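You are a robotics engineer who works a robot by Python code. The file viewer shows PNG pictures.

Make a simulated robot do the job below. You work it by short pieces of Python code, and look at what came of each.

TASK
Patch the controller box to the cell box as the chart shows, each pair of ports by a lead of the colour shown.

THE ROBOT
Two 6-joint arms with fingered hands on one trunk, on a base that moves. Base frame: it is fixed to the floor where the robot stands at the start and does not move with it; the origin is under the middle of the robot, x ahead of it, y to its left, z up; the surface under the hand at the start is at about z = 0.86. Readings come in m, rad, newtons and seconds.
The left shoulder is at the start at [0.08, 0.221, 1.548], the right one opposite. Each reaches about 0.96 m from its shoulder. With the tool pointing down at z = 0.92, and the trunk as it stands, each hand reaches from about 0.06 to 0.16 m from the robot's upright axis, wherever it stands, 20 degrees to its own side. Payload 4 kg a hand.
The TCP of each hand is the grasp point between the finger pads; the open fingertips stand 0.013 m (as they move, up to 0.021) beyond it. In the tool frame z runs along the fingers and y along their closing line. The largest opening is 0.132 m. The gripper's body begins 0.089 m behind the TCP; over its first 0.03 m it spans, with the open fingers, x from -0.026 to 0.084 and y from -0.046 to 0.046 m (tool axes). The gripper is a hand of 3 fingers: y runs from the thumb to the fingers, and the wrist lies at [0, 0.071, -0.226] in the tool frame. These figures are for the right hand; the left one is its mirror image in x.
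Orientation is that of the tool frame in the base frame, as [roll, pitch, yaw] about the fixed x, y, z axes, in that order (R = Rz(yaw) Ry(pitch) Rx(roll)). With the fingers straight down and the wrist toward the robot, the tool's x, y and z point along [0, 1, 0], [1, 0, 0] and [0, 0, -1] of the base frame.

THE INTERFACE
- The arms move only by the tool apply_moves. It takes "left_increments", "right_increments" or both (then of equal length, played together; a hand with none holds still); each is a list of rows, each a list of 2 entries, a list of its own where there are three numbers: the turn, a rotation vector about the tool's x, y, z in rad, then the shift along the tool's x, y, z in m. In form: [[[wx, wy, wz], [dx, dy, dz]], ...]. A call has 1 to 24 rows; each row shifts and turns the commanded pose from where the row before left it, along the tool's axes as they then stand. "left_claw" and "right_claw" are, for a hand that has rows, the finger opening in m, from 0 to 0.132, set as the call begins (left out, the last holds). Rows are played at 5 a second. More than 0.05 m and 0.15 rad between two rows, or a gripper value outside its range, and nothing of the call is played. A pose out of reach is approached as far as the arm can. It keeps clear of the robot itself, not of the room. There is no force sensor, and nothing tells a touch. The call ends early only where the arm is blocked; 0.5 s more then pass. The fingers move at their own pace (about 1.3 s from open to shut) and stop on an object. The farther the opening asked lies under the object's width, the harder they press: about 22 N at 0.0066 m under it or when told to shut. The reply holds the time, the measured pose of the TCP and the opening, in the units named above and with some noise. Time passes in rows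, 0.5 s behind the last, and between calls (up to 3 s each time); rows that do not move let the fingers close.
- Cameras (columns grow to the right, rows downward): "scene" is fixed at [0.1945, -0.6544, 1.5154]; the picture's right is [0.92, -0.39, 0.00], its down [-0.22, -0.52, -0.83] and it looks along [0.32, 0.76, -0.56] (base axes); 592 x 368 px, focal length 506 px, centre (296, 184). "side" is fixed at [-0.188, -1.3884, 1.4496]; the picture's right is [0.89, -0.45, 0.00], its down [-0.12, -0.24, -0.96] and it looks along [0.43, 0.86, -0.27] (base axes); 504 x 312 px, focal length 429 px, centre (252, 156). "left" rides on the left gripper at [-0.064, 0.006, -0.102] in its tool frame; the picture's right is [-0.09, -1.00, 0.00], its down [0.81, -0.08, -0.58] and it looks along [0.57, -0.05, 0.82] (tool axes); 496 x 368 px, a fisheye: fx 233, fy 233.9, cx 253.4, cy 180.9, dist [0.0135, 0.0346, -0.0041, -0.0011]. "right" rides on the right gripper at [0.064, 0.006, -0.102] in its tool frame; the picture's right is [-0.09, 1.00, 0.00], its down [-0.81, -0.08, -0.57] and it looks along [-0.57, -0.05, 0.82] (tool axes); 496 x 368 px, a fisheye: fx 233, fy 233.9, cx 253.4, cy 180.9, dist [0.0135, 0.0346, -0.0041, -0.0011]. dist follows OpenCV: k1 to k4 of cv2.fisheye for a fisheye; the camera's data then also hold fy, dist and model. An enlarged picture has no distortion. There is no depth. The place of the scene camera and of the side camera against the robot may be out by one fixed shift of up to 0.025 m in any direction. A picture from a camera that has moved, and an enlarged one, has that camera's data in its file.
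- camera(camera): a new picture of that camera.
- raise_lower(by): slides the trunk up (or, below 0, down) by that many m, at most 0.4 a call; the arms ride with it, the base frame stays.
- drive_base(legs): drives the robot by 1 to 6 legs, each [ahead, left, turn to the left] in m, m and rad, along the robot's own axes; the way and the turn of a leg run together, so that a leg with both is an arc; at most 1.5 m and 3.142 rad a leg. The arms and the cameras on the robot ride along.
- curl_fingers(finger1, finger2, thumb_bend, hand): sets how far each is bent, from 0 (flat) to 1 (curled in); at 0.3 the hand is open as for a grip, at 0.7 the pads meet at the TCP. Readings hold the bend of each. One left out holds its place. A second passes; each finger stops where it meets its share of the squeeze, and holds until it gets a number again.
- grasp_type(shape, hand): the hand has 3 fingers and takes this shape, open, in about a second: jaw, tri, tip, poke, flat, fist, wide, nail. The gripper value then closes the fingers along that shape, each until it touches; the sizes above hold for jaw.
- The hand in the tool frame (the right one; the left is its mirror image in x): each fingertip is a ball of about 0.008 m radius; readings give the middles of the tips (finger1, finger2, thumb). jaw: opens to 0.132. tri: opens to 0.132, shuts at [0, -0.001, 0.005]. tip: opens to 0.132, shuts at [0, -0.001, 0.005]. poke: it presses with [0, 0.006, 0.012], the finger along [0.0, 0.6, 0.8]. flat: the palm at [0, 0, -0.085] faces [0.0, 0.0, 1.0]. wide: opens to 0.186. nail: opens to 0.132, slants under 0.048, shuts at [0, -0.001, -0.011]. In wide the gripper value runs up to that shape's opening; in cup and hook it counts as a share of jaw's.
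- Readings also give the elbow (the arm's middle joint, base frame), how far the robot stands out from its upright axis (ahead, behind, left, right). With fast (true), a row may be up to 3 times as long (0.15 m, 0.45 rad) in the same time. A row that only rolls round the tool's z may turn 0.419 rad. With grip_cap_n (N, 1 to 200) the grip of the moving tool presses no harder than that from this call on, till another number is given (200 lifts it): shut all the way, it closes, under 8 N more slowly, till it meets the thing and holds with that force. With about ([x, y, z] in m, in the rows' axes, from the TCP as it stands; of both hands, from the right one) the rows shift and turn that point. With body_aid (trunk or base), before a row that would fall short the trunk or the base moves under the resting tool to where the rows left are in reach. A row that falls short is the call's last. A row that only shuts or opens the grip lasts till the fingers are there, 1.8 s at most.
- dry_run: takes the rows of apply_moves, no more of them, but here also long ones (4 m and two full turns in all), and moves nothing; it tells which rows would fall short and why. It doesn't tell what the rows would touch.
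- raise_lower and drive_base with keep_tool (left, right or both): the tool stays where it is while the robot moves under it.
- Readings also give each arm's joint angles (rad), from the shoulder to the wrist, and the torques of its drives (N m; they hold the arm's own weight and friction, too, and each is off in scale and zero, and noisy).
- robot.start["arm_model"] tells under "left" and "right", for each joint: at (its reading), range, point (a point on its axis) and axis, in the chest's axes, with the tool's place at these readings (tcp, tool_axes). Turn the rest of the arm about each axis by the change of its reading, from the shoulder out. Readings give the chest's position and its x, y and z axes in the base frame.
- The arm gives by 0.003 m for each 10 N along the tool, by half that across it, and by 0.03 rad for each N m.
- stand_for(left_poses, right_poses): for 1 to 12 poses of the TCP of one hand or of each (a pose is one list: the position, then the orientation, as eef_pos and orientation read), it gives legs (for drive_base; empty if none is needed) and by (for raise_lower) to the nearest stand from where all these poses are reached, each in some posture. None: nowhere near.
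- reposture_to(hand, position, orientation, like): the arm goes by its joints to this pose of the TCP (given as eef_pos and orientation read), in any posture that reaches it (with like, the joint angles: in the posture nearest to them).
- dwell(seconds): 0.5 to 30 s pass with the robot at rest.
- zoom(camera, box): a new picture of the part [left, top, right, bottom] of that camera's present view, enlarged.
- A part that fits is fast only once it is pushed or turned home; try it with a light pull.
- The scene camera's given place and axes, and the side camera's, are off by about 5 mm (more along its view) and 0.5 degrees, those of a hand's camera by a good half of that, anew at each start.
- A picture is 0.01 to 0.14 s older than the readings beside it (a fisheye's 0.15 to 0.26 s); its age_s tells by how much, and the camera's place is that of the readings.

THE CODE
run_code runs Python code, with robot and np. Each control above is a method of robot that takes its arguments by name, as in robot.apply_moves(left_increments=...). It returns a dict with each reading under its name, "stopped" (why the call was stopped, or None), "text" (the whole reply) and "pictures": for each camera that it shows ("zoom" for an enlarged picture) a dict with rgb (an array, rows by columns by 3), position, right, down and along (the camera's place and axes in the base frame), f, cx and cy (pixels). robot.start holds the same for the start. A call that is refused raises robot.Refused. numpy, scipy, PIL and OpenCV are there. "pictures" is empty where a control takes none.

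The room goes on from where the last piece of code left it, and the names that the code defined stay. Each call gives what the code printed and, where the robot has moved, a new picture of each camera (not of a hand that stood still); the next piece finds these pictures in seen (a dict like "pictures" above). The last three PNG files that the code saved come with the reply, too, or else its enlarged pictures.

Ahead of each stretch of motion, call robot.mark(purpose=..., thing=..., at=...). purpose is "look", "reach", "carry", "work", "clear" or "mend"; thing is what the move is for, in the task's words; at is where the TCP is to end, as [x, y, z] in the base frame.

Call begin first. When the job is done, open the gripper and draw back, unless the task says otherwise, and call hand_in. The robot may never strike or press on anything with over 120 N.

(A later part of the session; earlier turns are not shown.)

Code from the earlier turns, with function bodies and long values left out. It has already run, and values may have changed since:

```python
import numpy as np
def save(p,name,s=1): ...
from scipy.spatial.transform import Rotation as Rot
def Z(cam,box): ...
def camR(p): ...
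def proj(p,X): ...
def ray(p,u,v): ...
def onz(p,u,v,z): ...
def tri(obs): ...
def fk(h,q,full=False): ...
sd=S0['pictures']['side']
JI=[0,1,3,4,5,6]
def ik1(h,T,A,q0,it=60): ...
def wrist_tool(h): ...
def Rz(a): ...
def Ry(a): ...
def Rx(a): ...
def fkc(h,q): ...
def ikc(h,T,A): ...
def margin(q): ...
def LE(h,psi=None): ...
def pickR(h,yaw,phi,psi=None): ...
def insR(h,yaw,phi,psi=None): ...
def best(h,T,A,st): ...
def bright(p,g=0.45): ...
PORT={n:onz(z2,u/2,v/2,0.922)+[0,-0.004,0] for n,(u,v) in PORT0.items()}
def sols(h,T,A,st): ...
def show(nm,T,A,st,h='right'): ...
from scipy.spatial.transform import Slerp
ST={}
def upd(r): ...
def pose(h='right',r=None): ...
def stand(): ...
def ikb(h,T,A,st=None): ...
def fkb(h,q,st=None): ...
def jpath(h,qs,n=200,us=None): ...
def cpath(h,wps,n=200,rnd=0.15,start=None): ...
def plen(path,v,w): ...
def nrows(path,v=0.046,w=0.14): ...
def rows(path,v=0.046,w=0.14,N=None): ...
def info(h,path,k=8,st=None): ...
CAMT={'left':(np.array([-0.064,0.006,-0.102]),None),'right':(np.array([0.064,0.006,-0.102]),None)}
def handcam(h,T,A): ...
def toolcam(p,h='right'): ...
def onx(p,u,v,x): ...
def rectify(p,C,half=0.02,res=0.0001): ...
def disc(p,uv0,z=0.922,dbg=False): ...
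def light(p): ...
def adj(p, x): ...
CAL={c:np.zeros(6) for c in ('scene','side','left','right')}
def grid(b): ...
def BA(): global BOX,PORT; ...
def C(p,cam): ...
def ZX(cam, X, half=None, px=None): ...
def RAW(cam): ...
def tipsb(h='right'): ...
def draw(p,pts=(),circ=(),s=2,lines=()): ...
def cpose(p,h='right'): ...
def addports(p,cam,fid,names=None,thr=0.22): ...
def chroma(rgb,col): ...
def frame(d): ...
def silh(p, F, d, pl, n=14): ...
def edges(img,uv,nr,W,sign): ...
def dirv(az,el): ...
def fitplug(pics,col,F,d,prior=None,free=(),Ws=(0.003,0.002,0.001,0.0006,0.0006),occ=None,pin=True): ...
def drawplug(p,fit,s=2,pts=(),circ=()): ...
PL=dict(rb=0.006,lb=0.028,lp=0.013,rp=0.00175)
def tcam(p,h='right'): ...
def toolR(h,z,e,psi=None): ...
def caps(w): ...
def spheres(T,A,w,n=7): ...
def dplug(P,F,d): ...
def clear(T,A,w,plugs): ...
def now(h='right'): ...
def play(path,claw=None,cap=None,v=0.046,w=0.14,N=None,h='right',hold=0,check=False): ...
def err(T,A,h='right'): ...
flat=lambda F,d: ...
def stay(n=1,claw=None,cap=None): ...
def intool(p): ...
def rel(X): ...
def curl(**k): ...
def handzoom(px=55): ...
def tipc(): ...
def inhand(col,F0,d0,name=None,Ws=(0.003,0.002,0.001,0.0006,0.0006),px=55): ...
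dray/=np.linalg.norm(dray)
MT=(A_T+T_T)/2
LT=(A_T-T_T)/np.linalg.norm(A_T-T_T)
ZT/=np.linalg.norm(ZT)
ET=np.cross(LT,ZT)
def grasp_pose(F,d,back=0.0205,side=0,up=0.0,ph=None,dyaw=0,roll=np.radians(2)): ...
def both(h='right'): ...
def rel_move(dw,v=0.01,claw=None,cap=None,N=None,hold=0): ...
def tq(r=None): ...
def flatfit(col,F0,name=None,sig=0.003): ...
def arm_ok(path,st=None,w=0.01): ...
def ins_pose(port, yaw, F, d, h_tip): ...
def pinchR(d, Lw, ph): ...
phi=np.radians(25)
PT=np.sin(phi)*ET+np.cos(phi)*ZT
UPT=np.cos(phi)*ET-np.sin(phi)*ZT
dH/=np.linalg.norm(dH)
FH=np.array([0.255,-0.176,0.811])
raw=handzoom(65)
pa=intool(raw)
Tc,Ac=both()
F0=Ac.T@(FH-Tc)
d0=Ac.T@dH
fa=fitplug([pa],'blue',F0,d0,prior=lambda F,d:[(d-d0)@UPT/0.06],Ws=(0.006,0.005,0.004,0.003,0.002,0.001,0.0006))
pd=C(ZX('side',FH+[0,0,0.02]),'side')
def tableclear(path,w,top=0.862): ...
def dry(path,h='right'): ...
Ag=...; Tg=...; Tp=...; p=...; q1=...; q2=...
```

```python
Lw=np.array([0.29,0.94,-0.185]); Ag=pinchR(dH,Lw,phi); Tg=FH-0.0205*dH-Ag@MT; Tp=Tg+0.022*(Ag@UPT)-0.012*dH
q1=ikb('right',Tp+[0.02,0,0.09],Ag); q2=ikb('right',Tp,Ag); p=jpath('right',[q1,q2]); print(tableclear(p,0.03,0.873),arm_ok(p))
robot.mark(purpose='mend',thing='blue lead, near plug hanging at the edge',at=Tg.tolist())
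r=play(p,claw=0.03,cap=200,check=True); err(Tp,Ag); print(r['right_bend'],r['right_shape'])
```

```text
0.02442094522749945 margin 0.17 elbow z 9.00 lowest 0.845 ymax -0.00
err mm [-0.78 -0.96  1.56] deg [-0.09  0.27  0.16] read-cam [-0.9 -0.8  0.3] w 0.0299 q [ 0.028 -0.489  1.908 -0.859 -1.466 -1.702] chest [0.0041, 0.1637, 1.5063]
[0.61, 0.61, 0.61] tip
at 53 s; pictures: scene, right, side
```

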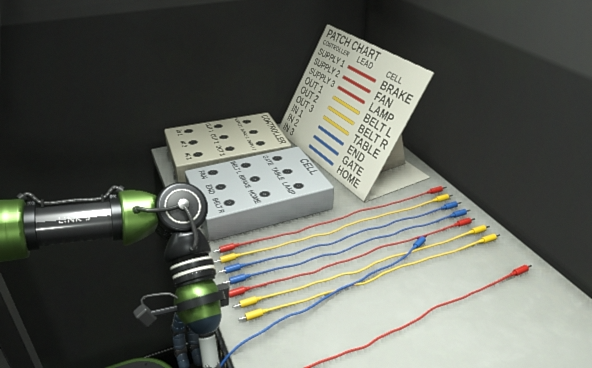

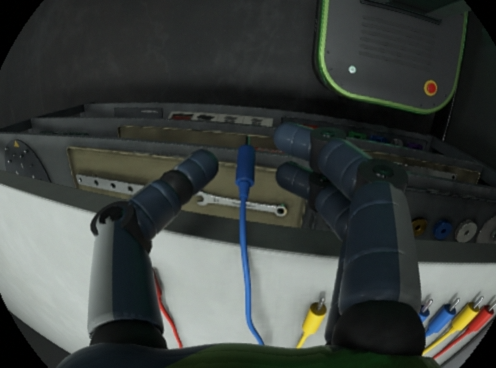

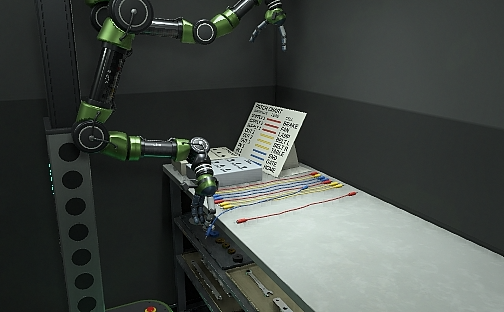

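```python
def brt(p,g=0.6):
    q=dict(p); q['rgb']=bright(p,g); return q
raw=handzoom(55); pa=intool(raw); Tc,Ac=both()
F0=Ac.T@(FH-Tc); d0=Ac.T@dH
fa=fitplug([pa],'blue',F0,d0,prior=lambda F,d:[(d-d0)@UPT/0.03],Ws=(0.006,0.005,0.004,0.003,0.002,0.001,0.0006))
print(rel(fa['F']),np.degrees([fa['d']@LT,fa['d']@UPT]),fa['inl'],fa['n'],Tc+Ac@fa['F'],Ac@fa['d']); save(drawplug(brt(pa),fa,circ=tipc()),'a.png')
TIPS=lambda w:np.array([[0.012,0.008+w/2,0.005+0.08*w],[-0.012,0.008+w/2,0.005+0.08*w],[0,-0.009-w/2,0.004+0.04*w]])
uvs=proj(C(sd,'side'),FH+[0,0,0.025])[0]
pd=C(Z('side',[uvs[0]-28,uvs[1]-17,uvs[0]+28,uvs[1]+17]),'side'); save(drawplug(brt(pd),dict(F=Tc+Ac@fa['F'],d=Ac@fa['d'],pl=PL),circ=[(Tc+Ac@t,r_) for t,r_ in zip(TIPS(0.03),(0.008,0.008,0.009))]),'b.png'); print(ST['right_fingertips'],TIPS(0.03))
```

```text
[ 32.76   3.17 -24.62] [-2.8554 -3.9884] 51 67 [ 0.2563 -0.1754  0.8104] [-0.5106 -0.1342 -0.8493]
[[0.0119, 0.023, 0.0043], [-0.0118, 0.0227, 0.005], [-0.0005, -0.0231, 0.0044]] [[ 0.012   0.023   0.0074]
 [-0.012   0.023   0.0074]
 [ 0.     -0.024   0.0052]]
at 53 s; pictures: a.png, b.png
```

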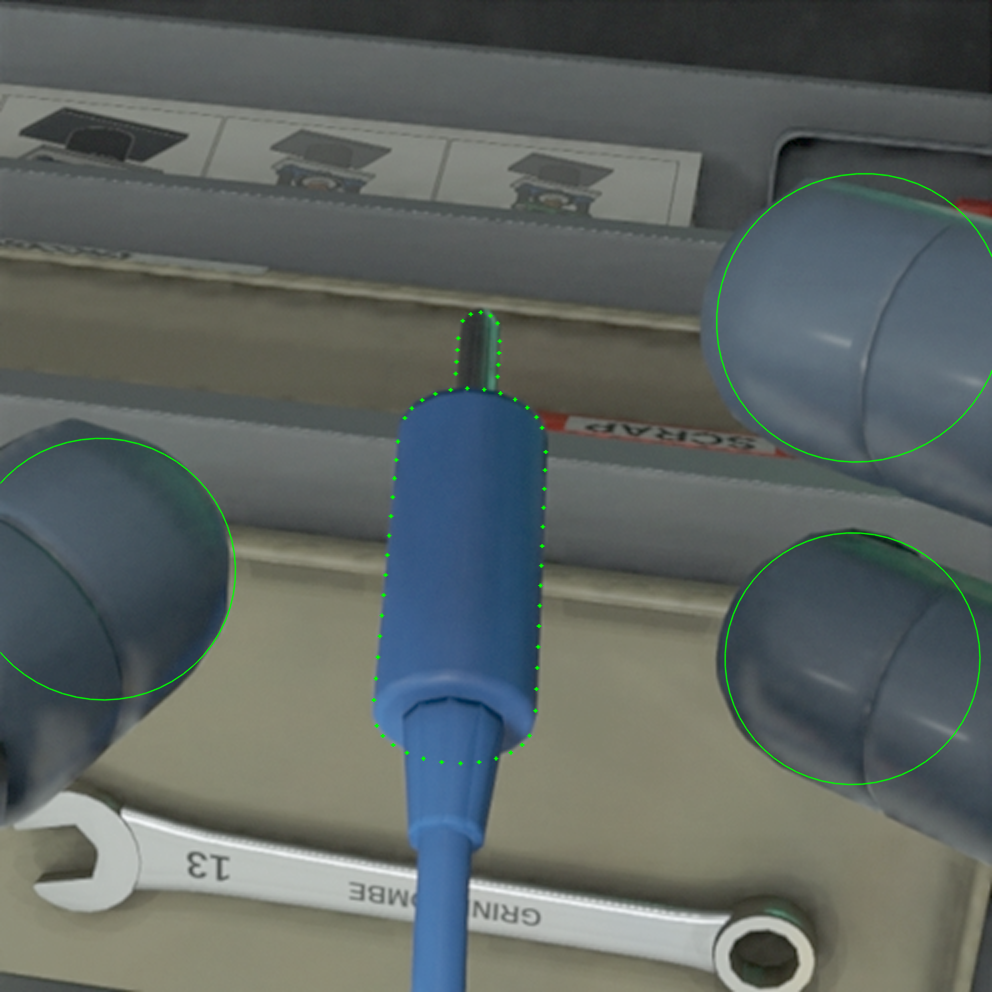

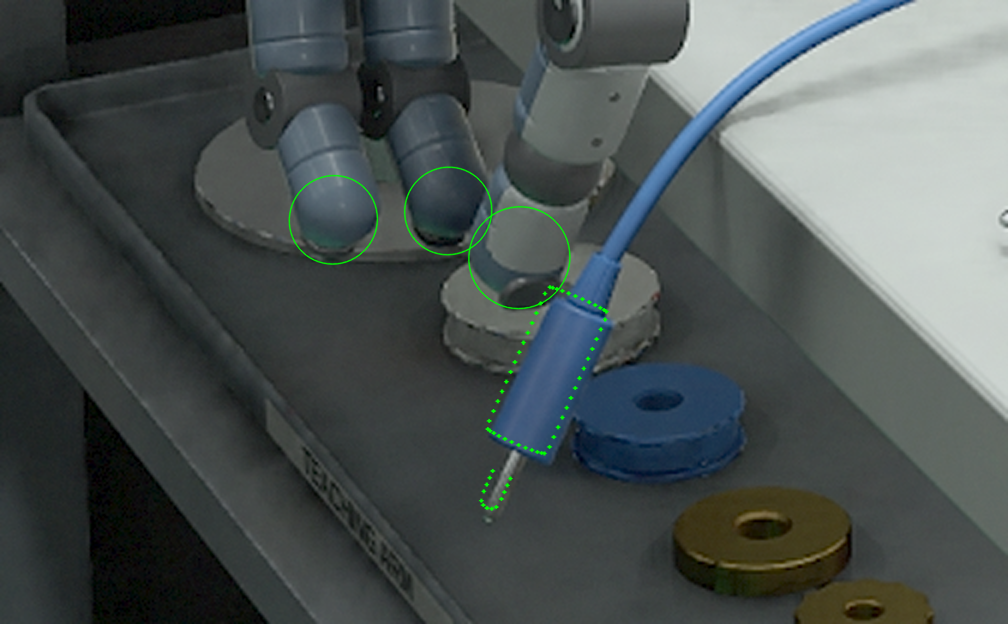

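```python
CAL['right'][:3]+=CAMT['right'][1]@dray*0.002; print(CAL['right'])
pa=intool(raw); fa=fitplug([pa],'blue',fa['F']+0.002*dray,d0,prior=lambda F,d:[(d-d0)@UPT/0.015]); print(rel(fa['F']),np.degrees([fa['d']@LT,fa['d']@UPT]))
Fw=Tc+Ac@fa['F']; dw=Ac@fa['d']
Ag=pinchR(dw,Ac@LT,phi); Tg=Fw-0.0215*dw-Ag@MT-0.0005*(Ag@UPT)
p=cpath('right',[(Tg,Ag)],start=(Tc,Ac)); print(tableclear(p,0.022))
r=play(p,claw=0.022,v=0.012,check=True); err(Tg,Ag)
fa=inhand('blue',MT+0.0215*PT,PT,'a.png')
```

```text
[ 0.0029  0.0013  0.0052 -0.0007  0.0013 -0.0012]
[ 33.81   3.54 -26.21] [-2.9463 -3.6597]
0.014218403400093092
err mm [ 2.   -0.35  0.53] deg [ 0.2  -0.33  0.07] read-cam [-0.8  0.5  0.3] w 0.0218 q [-0.01  -0.461  1.803 -0.929 -1.393 -1.597] chest [0.0043, 0.1637, 1.5063]
in hand [23.61 -0.37 -0.27] dir deg (lat,up) [-0.3 -0.6] tip [36.61 -0.44 -0.41] 49 61
at 54 s; pictures: scene, right, side, a.png
```

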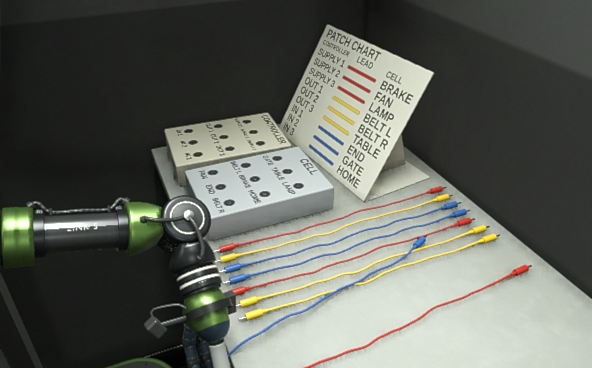

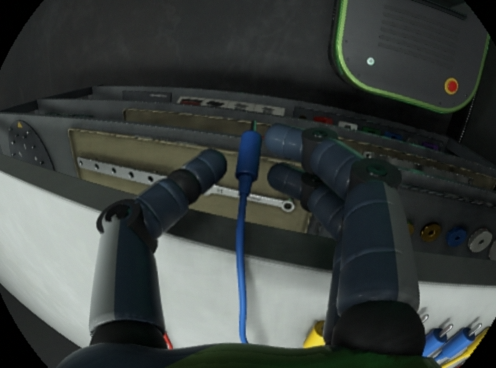

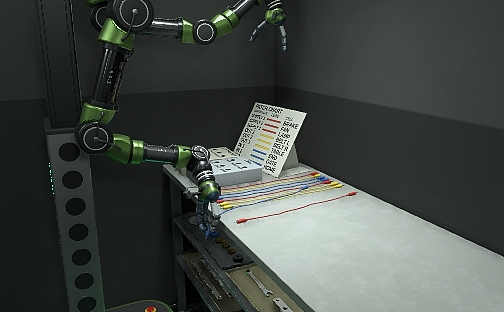

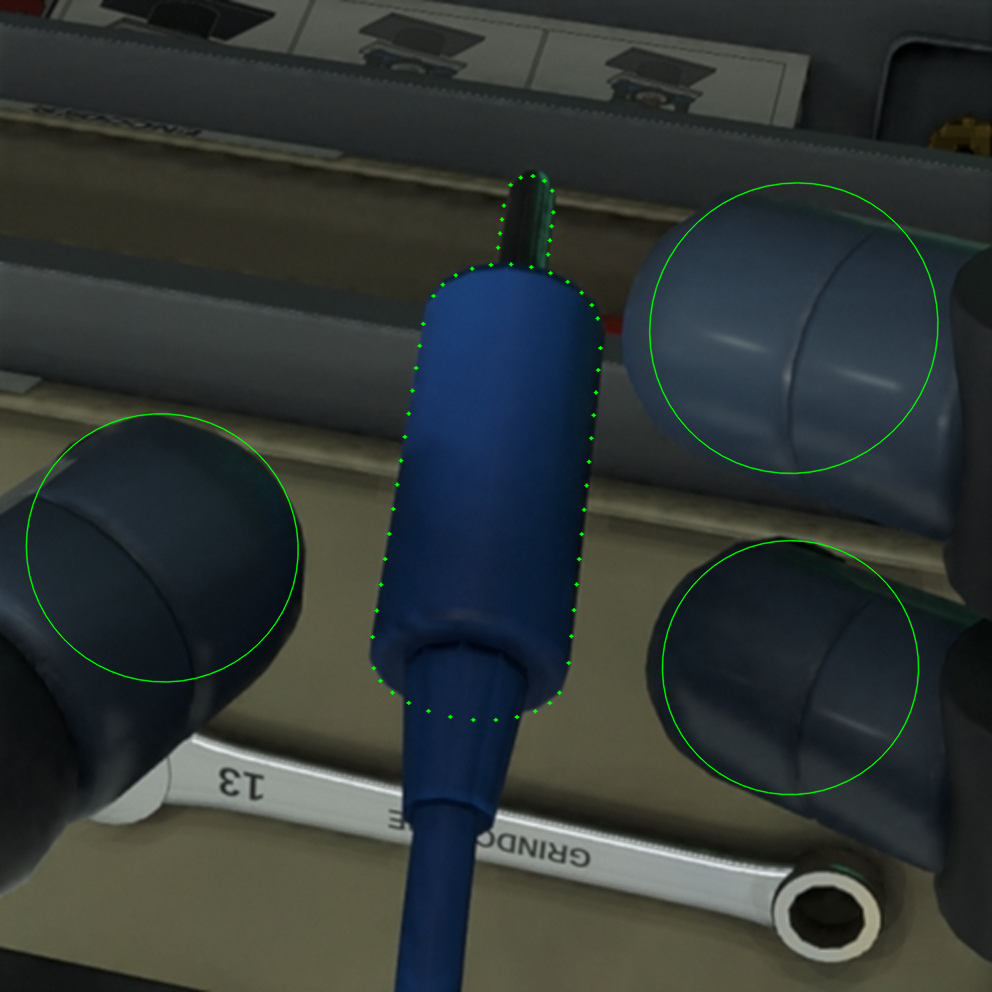

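```python
fa=inhand('blue',fa['F'],fa['d'])
T,A=both(); dv=fa['F']-(MT+0.0213*PT+0.0008*UPT); print(rel(MT+dv))
r=rel_move(A@dv,v=0.004)
r=curl(finger2=0.72,thumb_bend=0.715)
fb=inhand('blue',MT+0.0213*PT+0.001*UPT,PT,'a.png'); print(tq())
```

```text
in hand [23.63 -0.37 -0.28] dir deg (lat,up) [-0.3 -0.6] tip [36.63 -0.44 -0.43] 49 62
[ 2.33 -0.37 -1.08]
bend [0.63, 0.65, 0.74] tips rel [[9.8, 10.54, 21.58], [2.45, 16.16, -0.02], [-0.53, -6.1, 5.59]] w 0.0106
in hand [19.96  2.85  7.23] dir deg (lat,up) [ 5.2 -3.1] tip [32.89  4.04  6.53] 17 28
[ 1.47 -1.52  7.   -0.57  0.08  0.04]
at 56 s; pictures: scene, right, side, a.png
```

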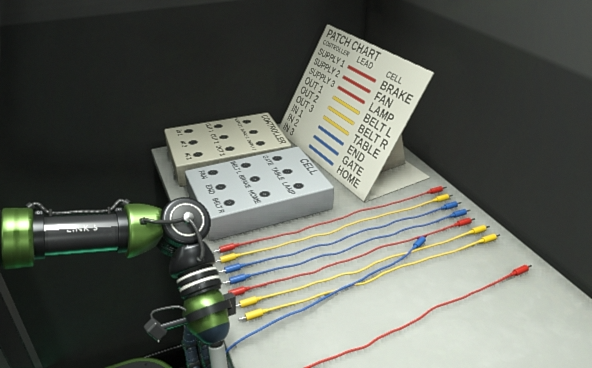

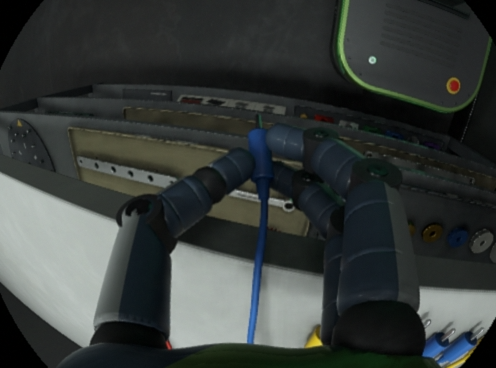

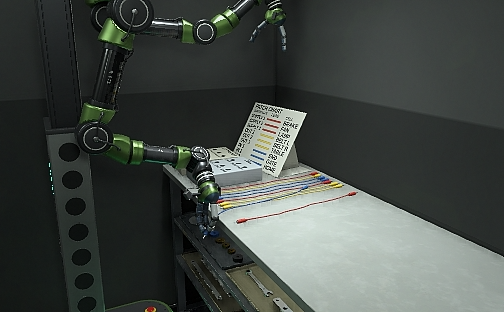

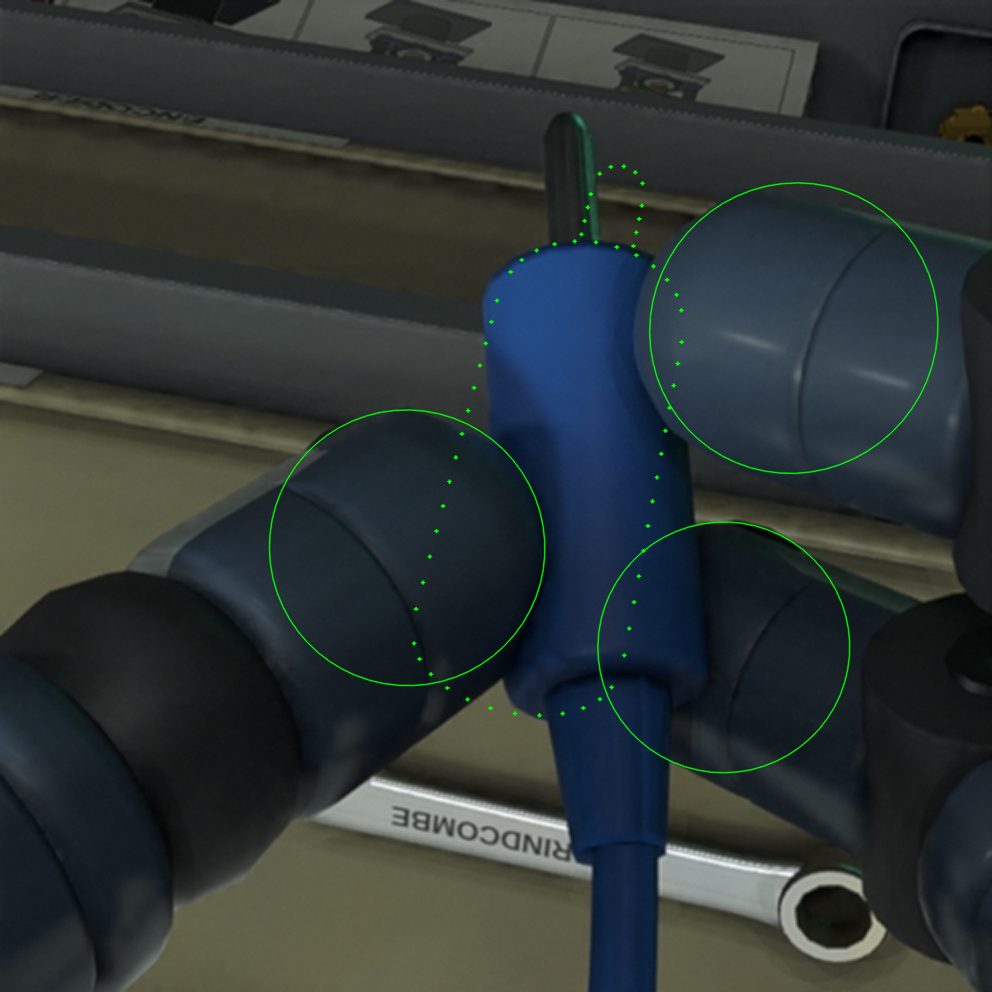

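```python
def init_from(p,front,rear,scale=2,dist=None):
    # pose guess from the picture points of the body's front and rear middles
    r1=ray(p,front[0]/scale,front[1]/scale); r2=ray(p,rear[0]/scale,rear[1]/scale); o=p['position']; best_=None
    D=dist
    for s in np.arange(-0.028,0.028,0.0002):
        a_=o+r1*(D+s/2); b_=o+r2*(D-s/2); e=abs(np.linalg.norm(a_-b_)-0.028)+(s<0)
        if best_ is None or e<best_[0]: best_=(e,a_,(a_-b_)/np.linalg.norm(a_-b_))
    return best_[1],best_[2]
raw=handzoom(); pa=intool(raw)
F0,d0=init_from(pa,(580,290),(607,672),dist=0.123); print(rel(F0),d0)
fb=inhand('blue',F0,d0,'a.png')
Tc,Ac=both()
pd=C(Z('side',[uvs[0]-28,uvs[1]-12,uvs[0]+28,uvs[1]+22]),'side'); save(drawplug(brt(pd),dict(F=Tc+Ac@fb['F'],d=Ac@fb['d'],pl=PL),circ=[(Tc+Ac@t,0.008) for t,_ in tipc()]),'b.png'); print(ST['right_fingertips'],fb['F'],fb['d'])
```

```text
[21.6   2.01  6.84] [ 0.4578 -0.0008  0.889 ]
in hand [22.06  1.93  6.14] dir deg (lat,up) [-11.9   6.2] tip [34.7  -0.76  7.56] 26 35
[[0.0111, 0.019, 0.0048], [-0.0118, 0.0145, 0.0075], [0.0009, -0.0039, 0.0015]] [0.007  0.0068 0.0221] [ 0.5639 -0.0063  0.8259]
at 56 s; pictures: a.png, b.png
```

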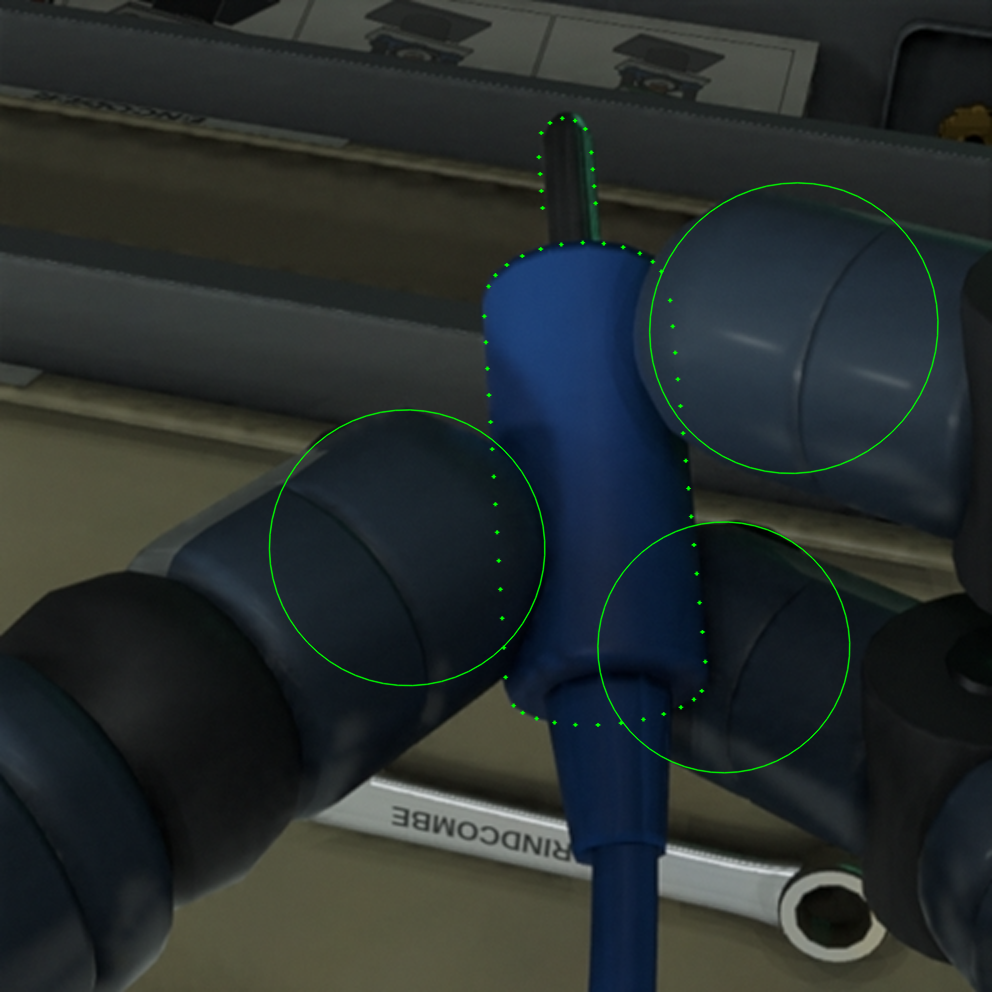

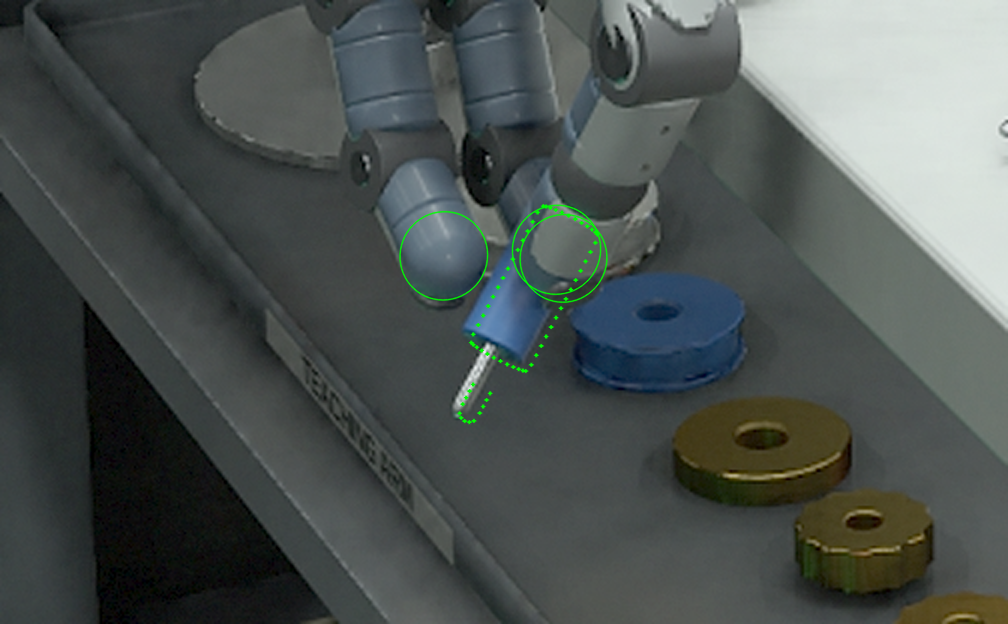

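```python
GF=fb['F']-0.002*dray; Gd=fb['d']
T,A=both()
Tw,Aw=ins_pose([0.37,-0.37,1.06],np.radians(-35),GF,Gd,0); qw=ikb('right',Tw,Aw); print(Tw,qw,margin(qw))
Am=Slerp([0,1],Rot.from_matrix([A,Aw]))(0.25).as_matrix()
p=cpath('right',[(T+[0.012,-0.01,0.085],Am),(Tw,Aw)],start=(T,A)); info('right',p,6); print(tableclear(p,0.01),arm_ok(p),nrows(p),dry(p))
```

```text
[ 0.3638 -0.3759  1.0943] [ 0.9089 -0.1664  0.      2.301  -0.2288 -1.2791 -2.0731] 0.2645977436056084
[ 0.265 -0.172  0.83 ] z [-0.1  -0.22 -0.97] ([-0.01, -0.45, 1.78, -0.93, -1.39, -1.59], 0.62, [-0.05, -0.06, 1.15], [0.27, -0.05, 1.03])
[ 0.275 -0.182  0.899] z [ 0.04 -0.18 -0.98] ([0.09, -0.53, 2.05, -0.88, -1.38, -1.64], 0.52, [-0.08, -0.04, 1.16], [0.26, -0.07, 1.11])
[ 0.295 -0.223  0.953] z [ 0.17 -0.15 -0.97] ([0.34, -0.53, 2.2, -0.77, -1.25, -1.78], 0.36, [-0.07, -0.0, 1.16], [0.26, -0.12, 1.16])
[ 0.318 -0.274  1.   ] z [ 0.3  -0.13 -0.94] ([0.59, -0.45, 2.28, -0.58, -1.18, -1.95], 0.28, [-0.03, 0.01, 1.15], [0.25, -0.18, 1.21])
[ 0.341 -0.325  1.047] z [ 0.43 -0.12 -0.89] ([0.78, -0.32, 2.32, -0.38, -1.21, -2.06], 0.25, [0.02, 0.0, 1.14], [0.25, -0.23, 1.24])
[ 0.364 -0.376  1.094] z [ 0.55 -0.11 -0.83] ([0.91, -0.17, 2.3, -0.23, -1.28, -2.07], 0.26, [0.06, -0.04, 1.13], [0.25, -0.28, 1.28])
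0.008609487610324807 margin 0.25 elbow z 9.00 lowest 0.813 ymax 0.00 10 right hand would fall short: row 4, 5, 6, 7, 8, 9, 10 (row 4: the arm would meet the robot's body; short by 0.036 m and 0.087 rad; another posture of the arm reaches the last pose; with body_aid the robot looks for a place from wh
at 56 s; pictures: scene, side
```

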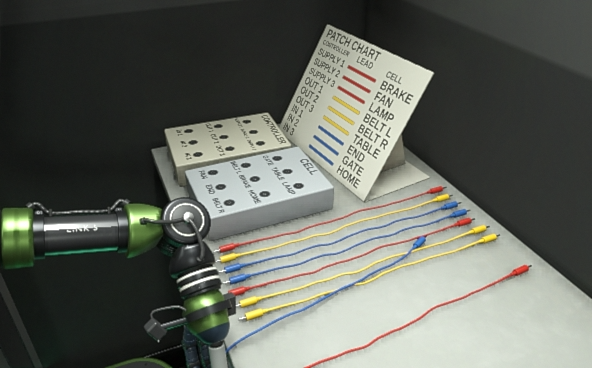

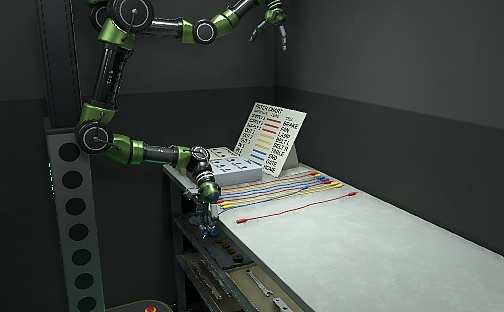

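```python
def body_ok(q):
    E=fkc('right',q)[3]; return max(E[0]+0.025,-0.195-E[1])   # >0: elbow clear of the trunk (chest frame)
def pathq(path):
    m=9;b=9
    for t,a in path[::5]:
        q=ikb('right',t,a)
        if q is None: return -9,-9
        m=min(m,margin(q)); b=min(b,body_ok(q))
    return m,b
res=[]
for x,y,z in ((0.38,-0.42,0.98),(0.40,-0.42,1.02),(0.42,-0.42,1.05),(0.36,-0.46,0.95)):
  for yaw in (-90,-70,-50,-30):
    for tilt in (0,20,35):
        Tw,Aw=ins_pose([x,y,z],np.radians(yaw),GF,Gd,0); Aw=Ry(np.radians(tilt))@Aw
        p=cpath('right',[(T+[0.02,-0.005,0.07],A),(Tw,Aw)],start=(T,A),n=60); m,b=pathq(p); res.append((min(m,10*b),x,y,z,yaw,tilt,m,b,tableclear(p,0.01)))
res.sort(reverse=True)
for r_ in res[:10]: print(np.round(r_,3))
```

```text
[  0.113   0.42   -0.42    1.05  -70.     35.      0.214   0.011   0.004]
[  0.11    0.36   -0.46    0.95  -90.     35.      0.217   0.011   0.003]
[  0.109   0.4    -0.42    1.02  -70.     35.      0.256   0.011   0.005]
[  0.105   0.38   -0.42    0.98  -90.     35.      0.105   0.013   0.003]
[  0.103   0.38   -0.42    0.98  -70.     35.      0.313   0.01    0.005]
[  0.101   0.4    -0.42    1.02  -90.     20.      0.107   0.01    0.004]
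[  0.091   0.38   -0.42    0.98  -90.     20.      0.163   0.009   0.004]
[  0.08    0.42   -0.42    1.05  -70.     20.      0.273   0.008   0.004]
[  0.075   0.42   -0.42    1.05  -50.     35.      0.34    0.007   0.004]
[  0.07    0.4    -0.42    1.02  -70.     20.      0.329   0.007   0.004]
at 56 s; pictures: none, as the robot has not moved
```

```python
Tw,Aw=ins_pose([0.40,-0.42,1.02],np.radians(-70),GF,Gd,0); Aw=Ry(np.radians(30))@Aw
Am=Slerp([0,1],Rot.from_matrix([A,Aw]))(0.2).as_matrix()
p=cpath('right',[(T+[0.008,0.002,0.055],A),(T+[0.075,-0.045,0.115],Am),(Tw,Aw)],start=(T,A)); print(tableclear(p,0.01),pathq(p),nrows(p),dry(p))
robot.mark(purpose='carry',thing='blue lead, drawn out of the row',at=Tw.tolist())
r=play(p,v=0.035,check=True); print(r['right_bend'])
```

```text
0.0071366377544070676 (np.float64(0.25551365348359867), np.float64(0.017781859892992025)) 10 every row is in reach
[0.63, 0.65, 0.77]
at 60 s; pictures: scene, right, side
```

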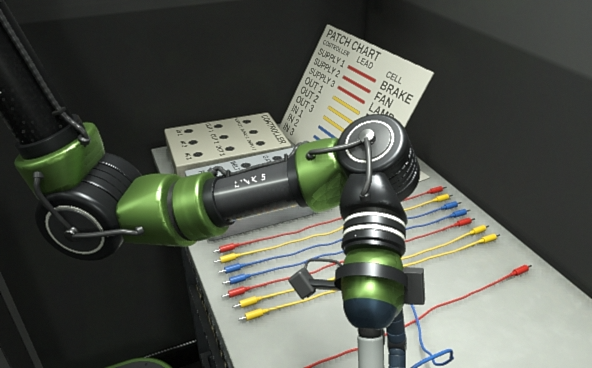

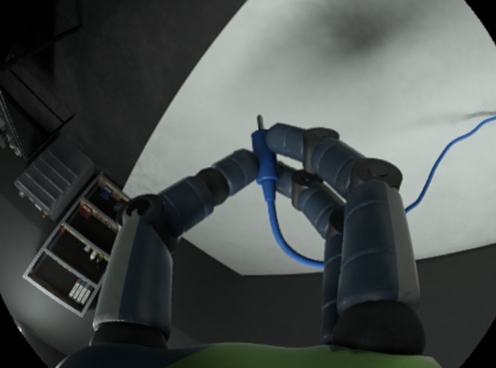

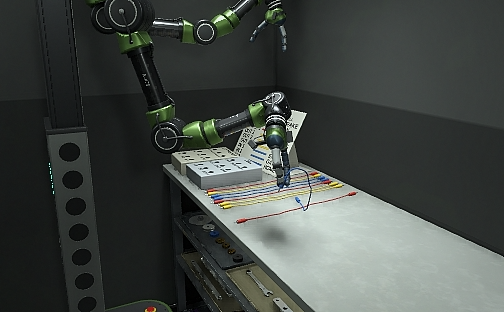

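```python
b=Z('side',[250,150,360,225]); save(bright(b,0.8),'b.png',2)
c=Z('left',[260,140,400,280]); save(bright(c,0.8),'c.png',2)
raw=handzoom(); pa=intool(raw)
fb=inhand('blue',fb['F'],fb['d'],'a.png',Ws=(0.005,0.004,0.003,0.002,0.001,0.0006)); print(fb['F'],fb['d'],ST['right_fingertips'])
print(onz(C(sd,'side'),297,200,0.866))
```

```text
in hand [21.04  3.45  7.34] dir deg (lat,up) [-14.6   7. ] tip [33.51  0.14  8.92] 31 35
[0.0069 0.0085 0.0207] [ 0.5894 -0.0457  0.8066] [[0.0111, 0.019, 0.0048], [-0.0118, 0.0145, 0.0075], [-0.0005, -0.0018, 0.0001]]
[ 0.6135 -0.1608  0.866 ]
at 60 s; pictures: b.png, c.png, a.png
```

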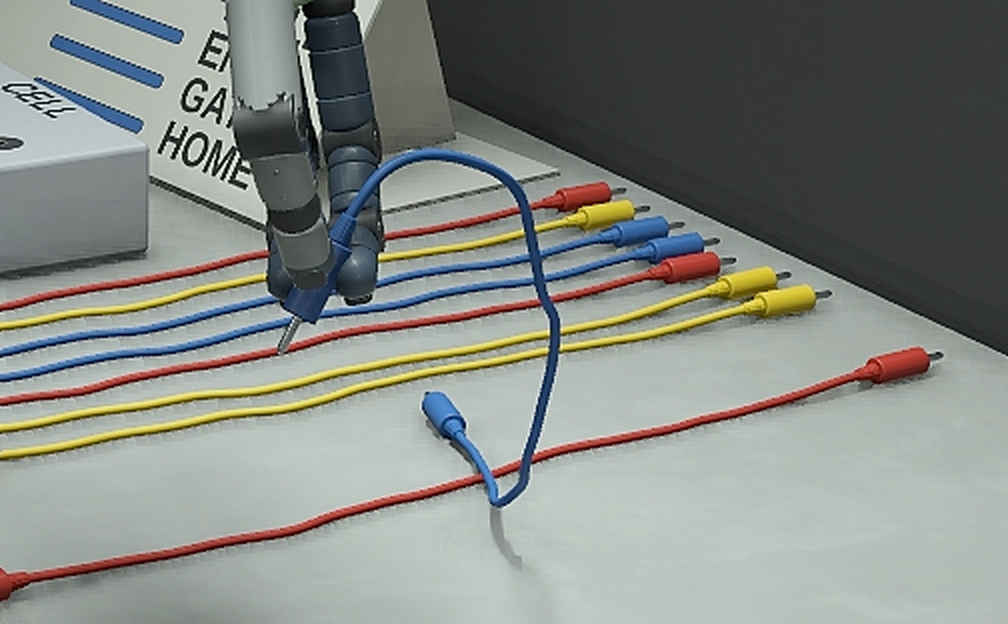

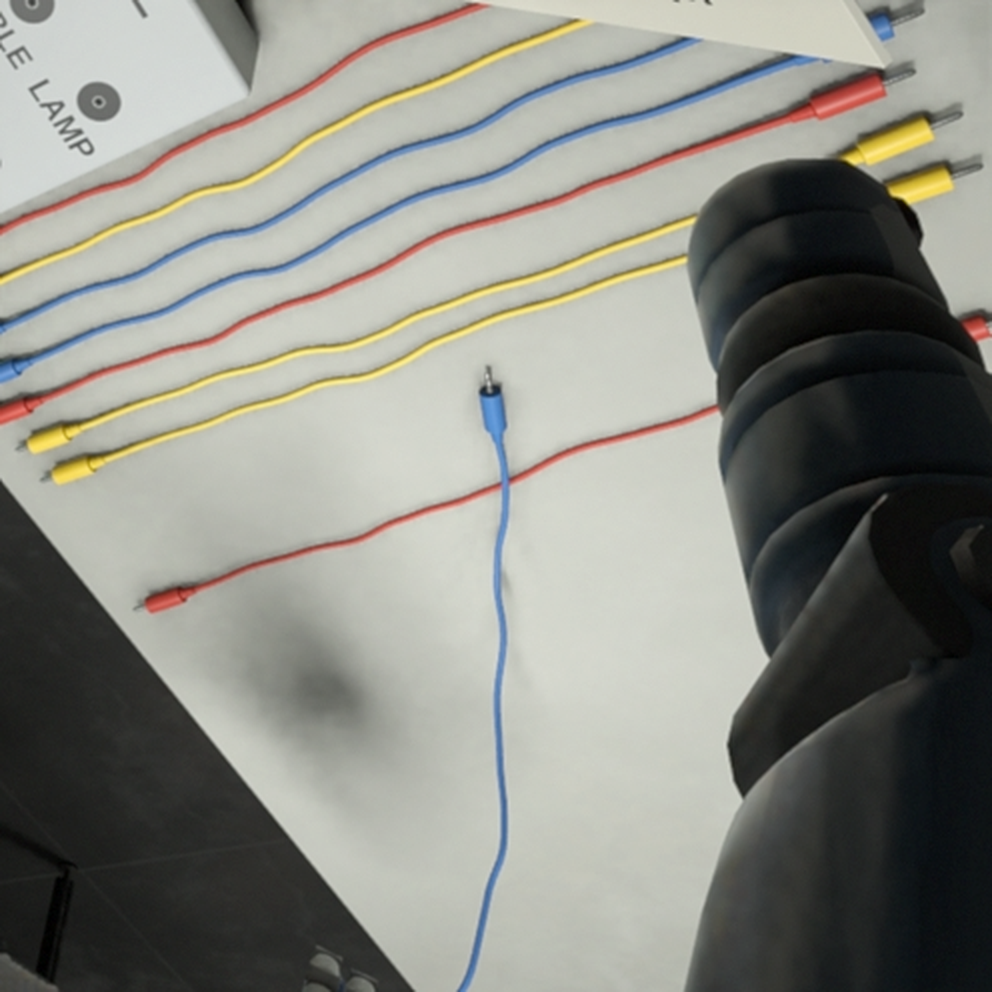

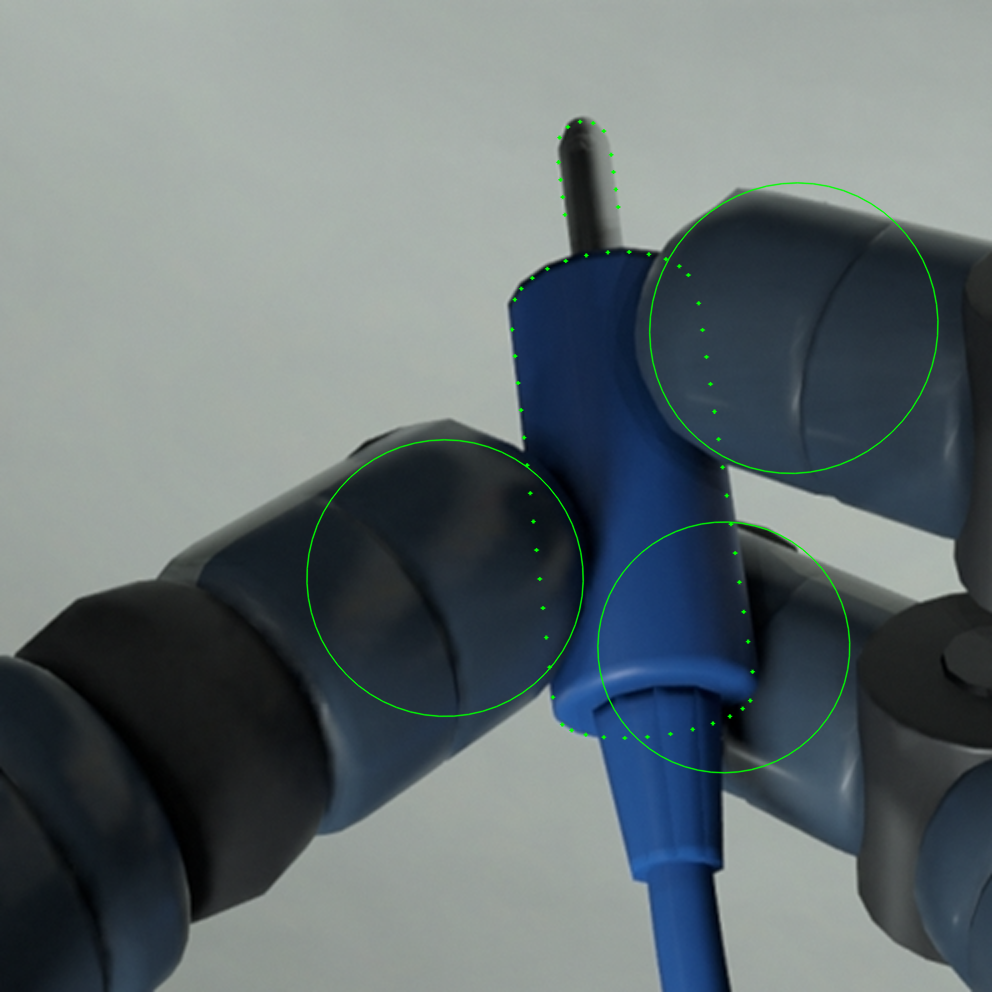

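```python
GF=fb['F']-0.001*dray; Gd=fb['d']; T,A=both()
res=[]
for yawI in (0,15,30):
  Ti,Ai=ins_pose(PORT['HOME'],np.radians(yawI),GF,Gd,0.014)
  for x,z in ((0.40,1.06),(0.43,1.08),(0.45,1.10)):
    for f_ in (0.3,0.5,0.7):
        Am=Slerp([0,1],Rot.from_matrix([A,Ai]))(f_).as_matrix()
        p=cpath('right',[([x,-0.17,z],Am),(Ti+[-0.005,-0.02,0.045],Ai),(Ti,Ai)],start=(T,A),n=80); m,b_=pathq(p); res.append((min(m,10*b_),yawI,x,z,f_,m,b_))
res.sort(reverse=True)
for r_ in res[:8]: print(np.round(r_,3))
def visible(cam,X,T,A,w=0.01,q=None):
    # least gap between the line of sight and the right arm
    o=C(RAW(cam),cam)['position']; P,R,N=spheres(T,A,w,5); q=ikb('right',T,A); _,_,E,W=fkb('right',q); S=np.array(ST['chest position'])+[0.074,-0.22,0]
    P=np.r_[P,np.linspace(E,W,8),np.linspace(S,E,8)]; R=np.r_[R,[0.06]*16]; d=(o-X)/np.linalg.norm(o-X); s=np.clip((P-X)@d,0,None)
    g=np.linalg.norm(P-X-np.outer(s,d),axis=1)-R; return round(float(g.min())*1e3,1)
for yawI in (0,15,30,45):
    Ti,Ai=ins_pose(PORT['HOME'],np.radians(yawI),GF,Gd,0.002); print(yawI,[visible(c,PORT['HOME']+[0,0,0.008],Ti,Ai) for c in ('scene','side','left')])
```

```text
[0.24  0.    0.4   1.06  0.5   0.24  0.032]
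[ 0.24  15.     0.45   1.1    0.5    0.24   0.042]
[ 0.233 15.     0.43   1.08   0.5    0.233  0.037]
[ 0.219 30.     0.45   1.1    0.5    0.219  0.038]
[0.217 0.    0.43  1.08  0.5   0.217 0.046]
[ 0.212 30.     0.43   1.08   0.5    0.212  0.031]
[ 0.21  15.     0.4    1.06   0.5    0.21   0.027]
[0.191 0.    0.45  1.1   0.7   0.191 0.037]
0 [6.8, 9.8, 3.1]
15 [5.3, 7.9, 4.2]
30 [2.7, 6.0, 5.8]
45 [-8.5, 4.4, 7.5]
at 60 s; pictures: none, as the robot has not moved
```

```python
yawI=10; Ti,Ai=ins_pose(PORT['HOME'],np.radians(yawI),GF,Gd,0.014)
Am=Slerp([0,1],Rot.from_matrix([A,Ai]))(0.5).as_matrix()
p=cpath('right',[([0.43,-0.17,1.08],Am),(Ti+[-0.005,-0.02,0.045],Ai),(Ti,Ai)],start=(T,A)); print(pathq(p),nrows(p,0.04))
robot.mark(purpose='carry',thing='blue lead, plug to HOME',at=Ti.tolist())
r=play(p,v=0.04,check=True); err(Ti,Ai); print(r['right_bend'])
```

```text
(np.float64(0.24177343187947153), np.float64(0.038274858128730355)) 16
err mm [-0.23  2.4   2.51] deg [-0.21 -0.18  0.13] read-cam [-0.8 -1.1  0.7] w 0.0091 q [-0.585 -0.251  2.002 -0.717 -1.239 -1.253] chest [0.0056, 0.1638, 1.5053]
[0.63, 0.65, 0.77]
at 64 s; pictures: scene, right, side
```

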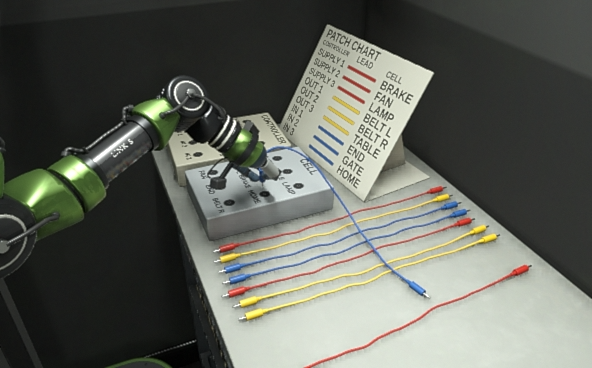

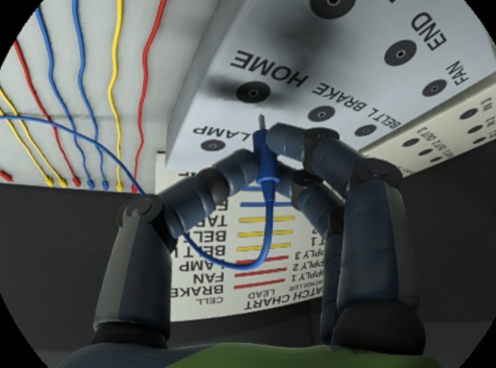

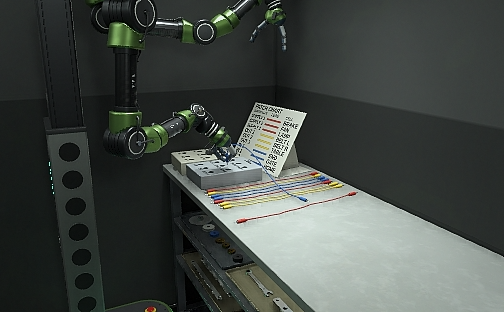

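```python
def discs(pc,names=None,thr=0.2):
    out={}; H,W=pc['rgb'].shape[:2]
    for n in (names or PORT):
        if (PORT[n]-pc['position'])@pc['along']<0.02: continue
        uv=proj(pc,PORT[n]+[[0,0,0],[0.013,0,0],[-0.013,0,0],[0,0.013,0],[0,-0.013,0]])
        if uv.min()<0 or uv[:,0].max()>W or uv[:,1].max()>H: continue
        try: u,r,e=disc(pc,uv[0],PORT[n][2])
        except Exception as ex: continue
        if e<thr and abs(r-0.0109)<0.0005: out[n]=(u,r,e)
    return out
hr=robot.camera(camera='right')['pictures']['right']; hc=C(hr,'right')
for n in ('HOME','LAMP','BRAKE','END','FAN','BELT L','GATE','IN 3'): print(n,proj(hc,PORT[n]).round(1))
zh1=Z('right',[195,60,335,200]); zh2=Z('right',[300,10,470,160])
ps=ZX('scene',PORT['HOME']+[0,0,0.015]); pd=ZX('side',PORT['HOME']+[0,0,0.015]); pl_=ZX('left',PORT['HOME']+[0,0,0.015],px=36)
for nm,p_,cam in (('h1',zh1,'right'),('h2',zh2,'right'),('scene',ps,'scene'),('side',pd,'side'),('left',pl_,'left')):
    pc=C(p_,cam); D=discs(pc,thr=0.3); print(nm,{n:(((onz(pc,*u,PORT[n][2])-PORT[n])[:2]*1e3).round(2).tolist(),round(float(r*1e3),2),round(float(e),2)) for n,(u,r,e) in D.items()})
save(draw(C(zh1,'right'),pts=[PORT[n] for n in ('HOME','LAMP','BRAKE')]),'a.png'); save(ps,'b.png',2); save(pl_,'c.png',2)
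```

```text
HOME [[253.3  92.8]]
LAMP [[211.7 146.7]]
BRAKE [[323.4 115.3]]
END [[405.8  53.5]]
FAN [[439.2  89.8]]
BELT L [[368.  132.4]]
GATE [[315.2 163.1]]
IN 3 [[472.5 116.2]]
h1 {'LAMP': ([-1.87, 0.67], 10.66, 0.06), 'BRAKE': ([-0.23, -2.14], 10.56, 0.06), 'HOME': ([0.18, 0.25], 10.64, 0.05)}
h2 {'BELT L': ([-0.56, -4.64], 10.46, 0.09), 'BRAKE': ([-0.18, -1.97], 10.51, 0.08), 'END': ([2.29, -2.67], 10.5, 0.06), 'BELT R': ([2.48, -0.14], 10.59, 0.04)}
scene {'TABLE': ([-0.08, 0.05], 10.93, 0.04), 'LAMP': ([-0.07, 0.01], 10.93, 0.04), 'HOME': ([0.07, -0.02], 10.97, 0.04), 'BELT R': ([-0.09, -0.05], 10.96, 0.04)}
side {'GATE': ([0.1, 0.08], 10.93, 0.16), 'TABLE': ([-0.05, -0.02], 10.96, 0.14), 'LAMP': ([-0.01, -0.0], 10.98, 0.11), 'BELT L': ([0.21, 0.19], 10.94, 0.15), 'BRAKE': ([0.22, 0.25], 11.0, 0.14), 'HOME': ([0.21, 0.06], 11.13, 0.16), 'FAN': ([-0.02, 0.11], 11.01, 0.14), 'END': ([0.06, 0.21], 11.04, 0.11), 'BELT R': ([-0.07, -0.03], 11.03, 0.16), 'OUT 1': ([0.07, -0.12], 11.03, 0.18), 'OUT 2': ([0.05, -0.03], 11.02, 0.25), 'OUT 3': ([0.06, -0.06], 11.02, 0.18), 'IN 3': ([-0.03, -0.01], 10.98, 0.17)}
left {'TABLE': ([-0.46, 3.76], 10.99, 0.03), 'LAMP': ([-0.54, 3.69], 10.98, 0.03), 'BRAKE': ([-0.31, 3.82], 10.97, 0.03), 'HOME': ([-0.38, 3.77], 10.98, 0.02), 'END': ([-0.46, 3.86], 10.96, 0.03), 'BELT R': ([-0.55, 3.79], 10.97, 0.06)}
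at 64 s; pictures: a.png, b.png, c.png
```

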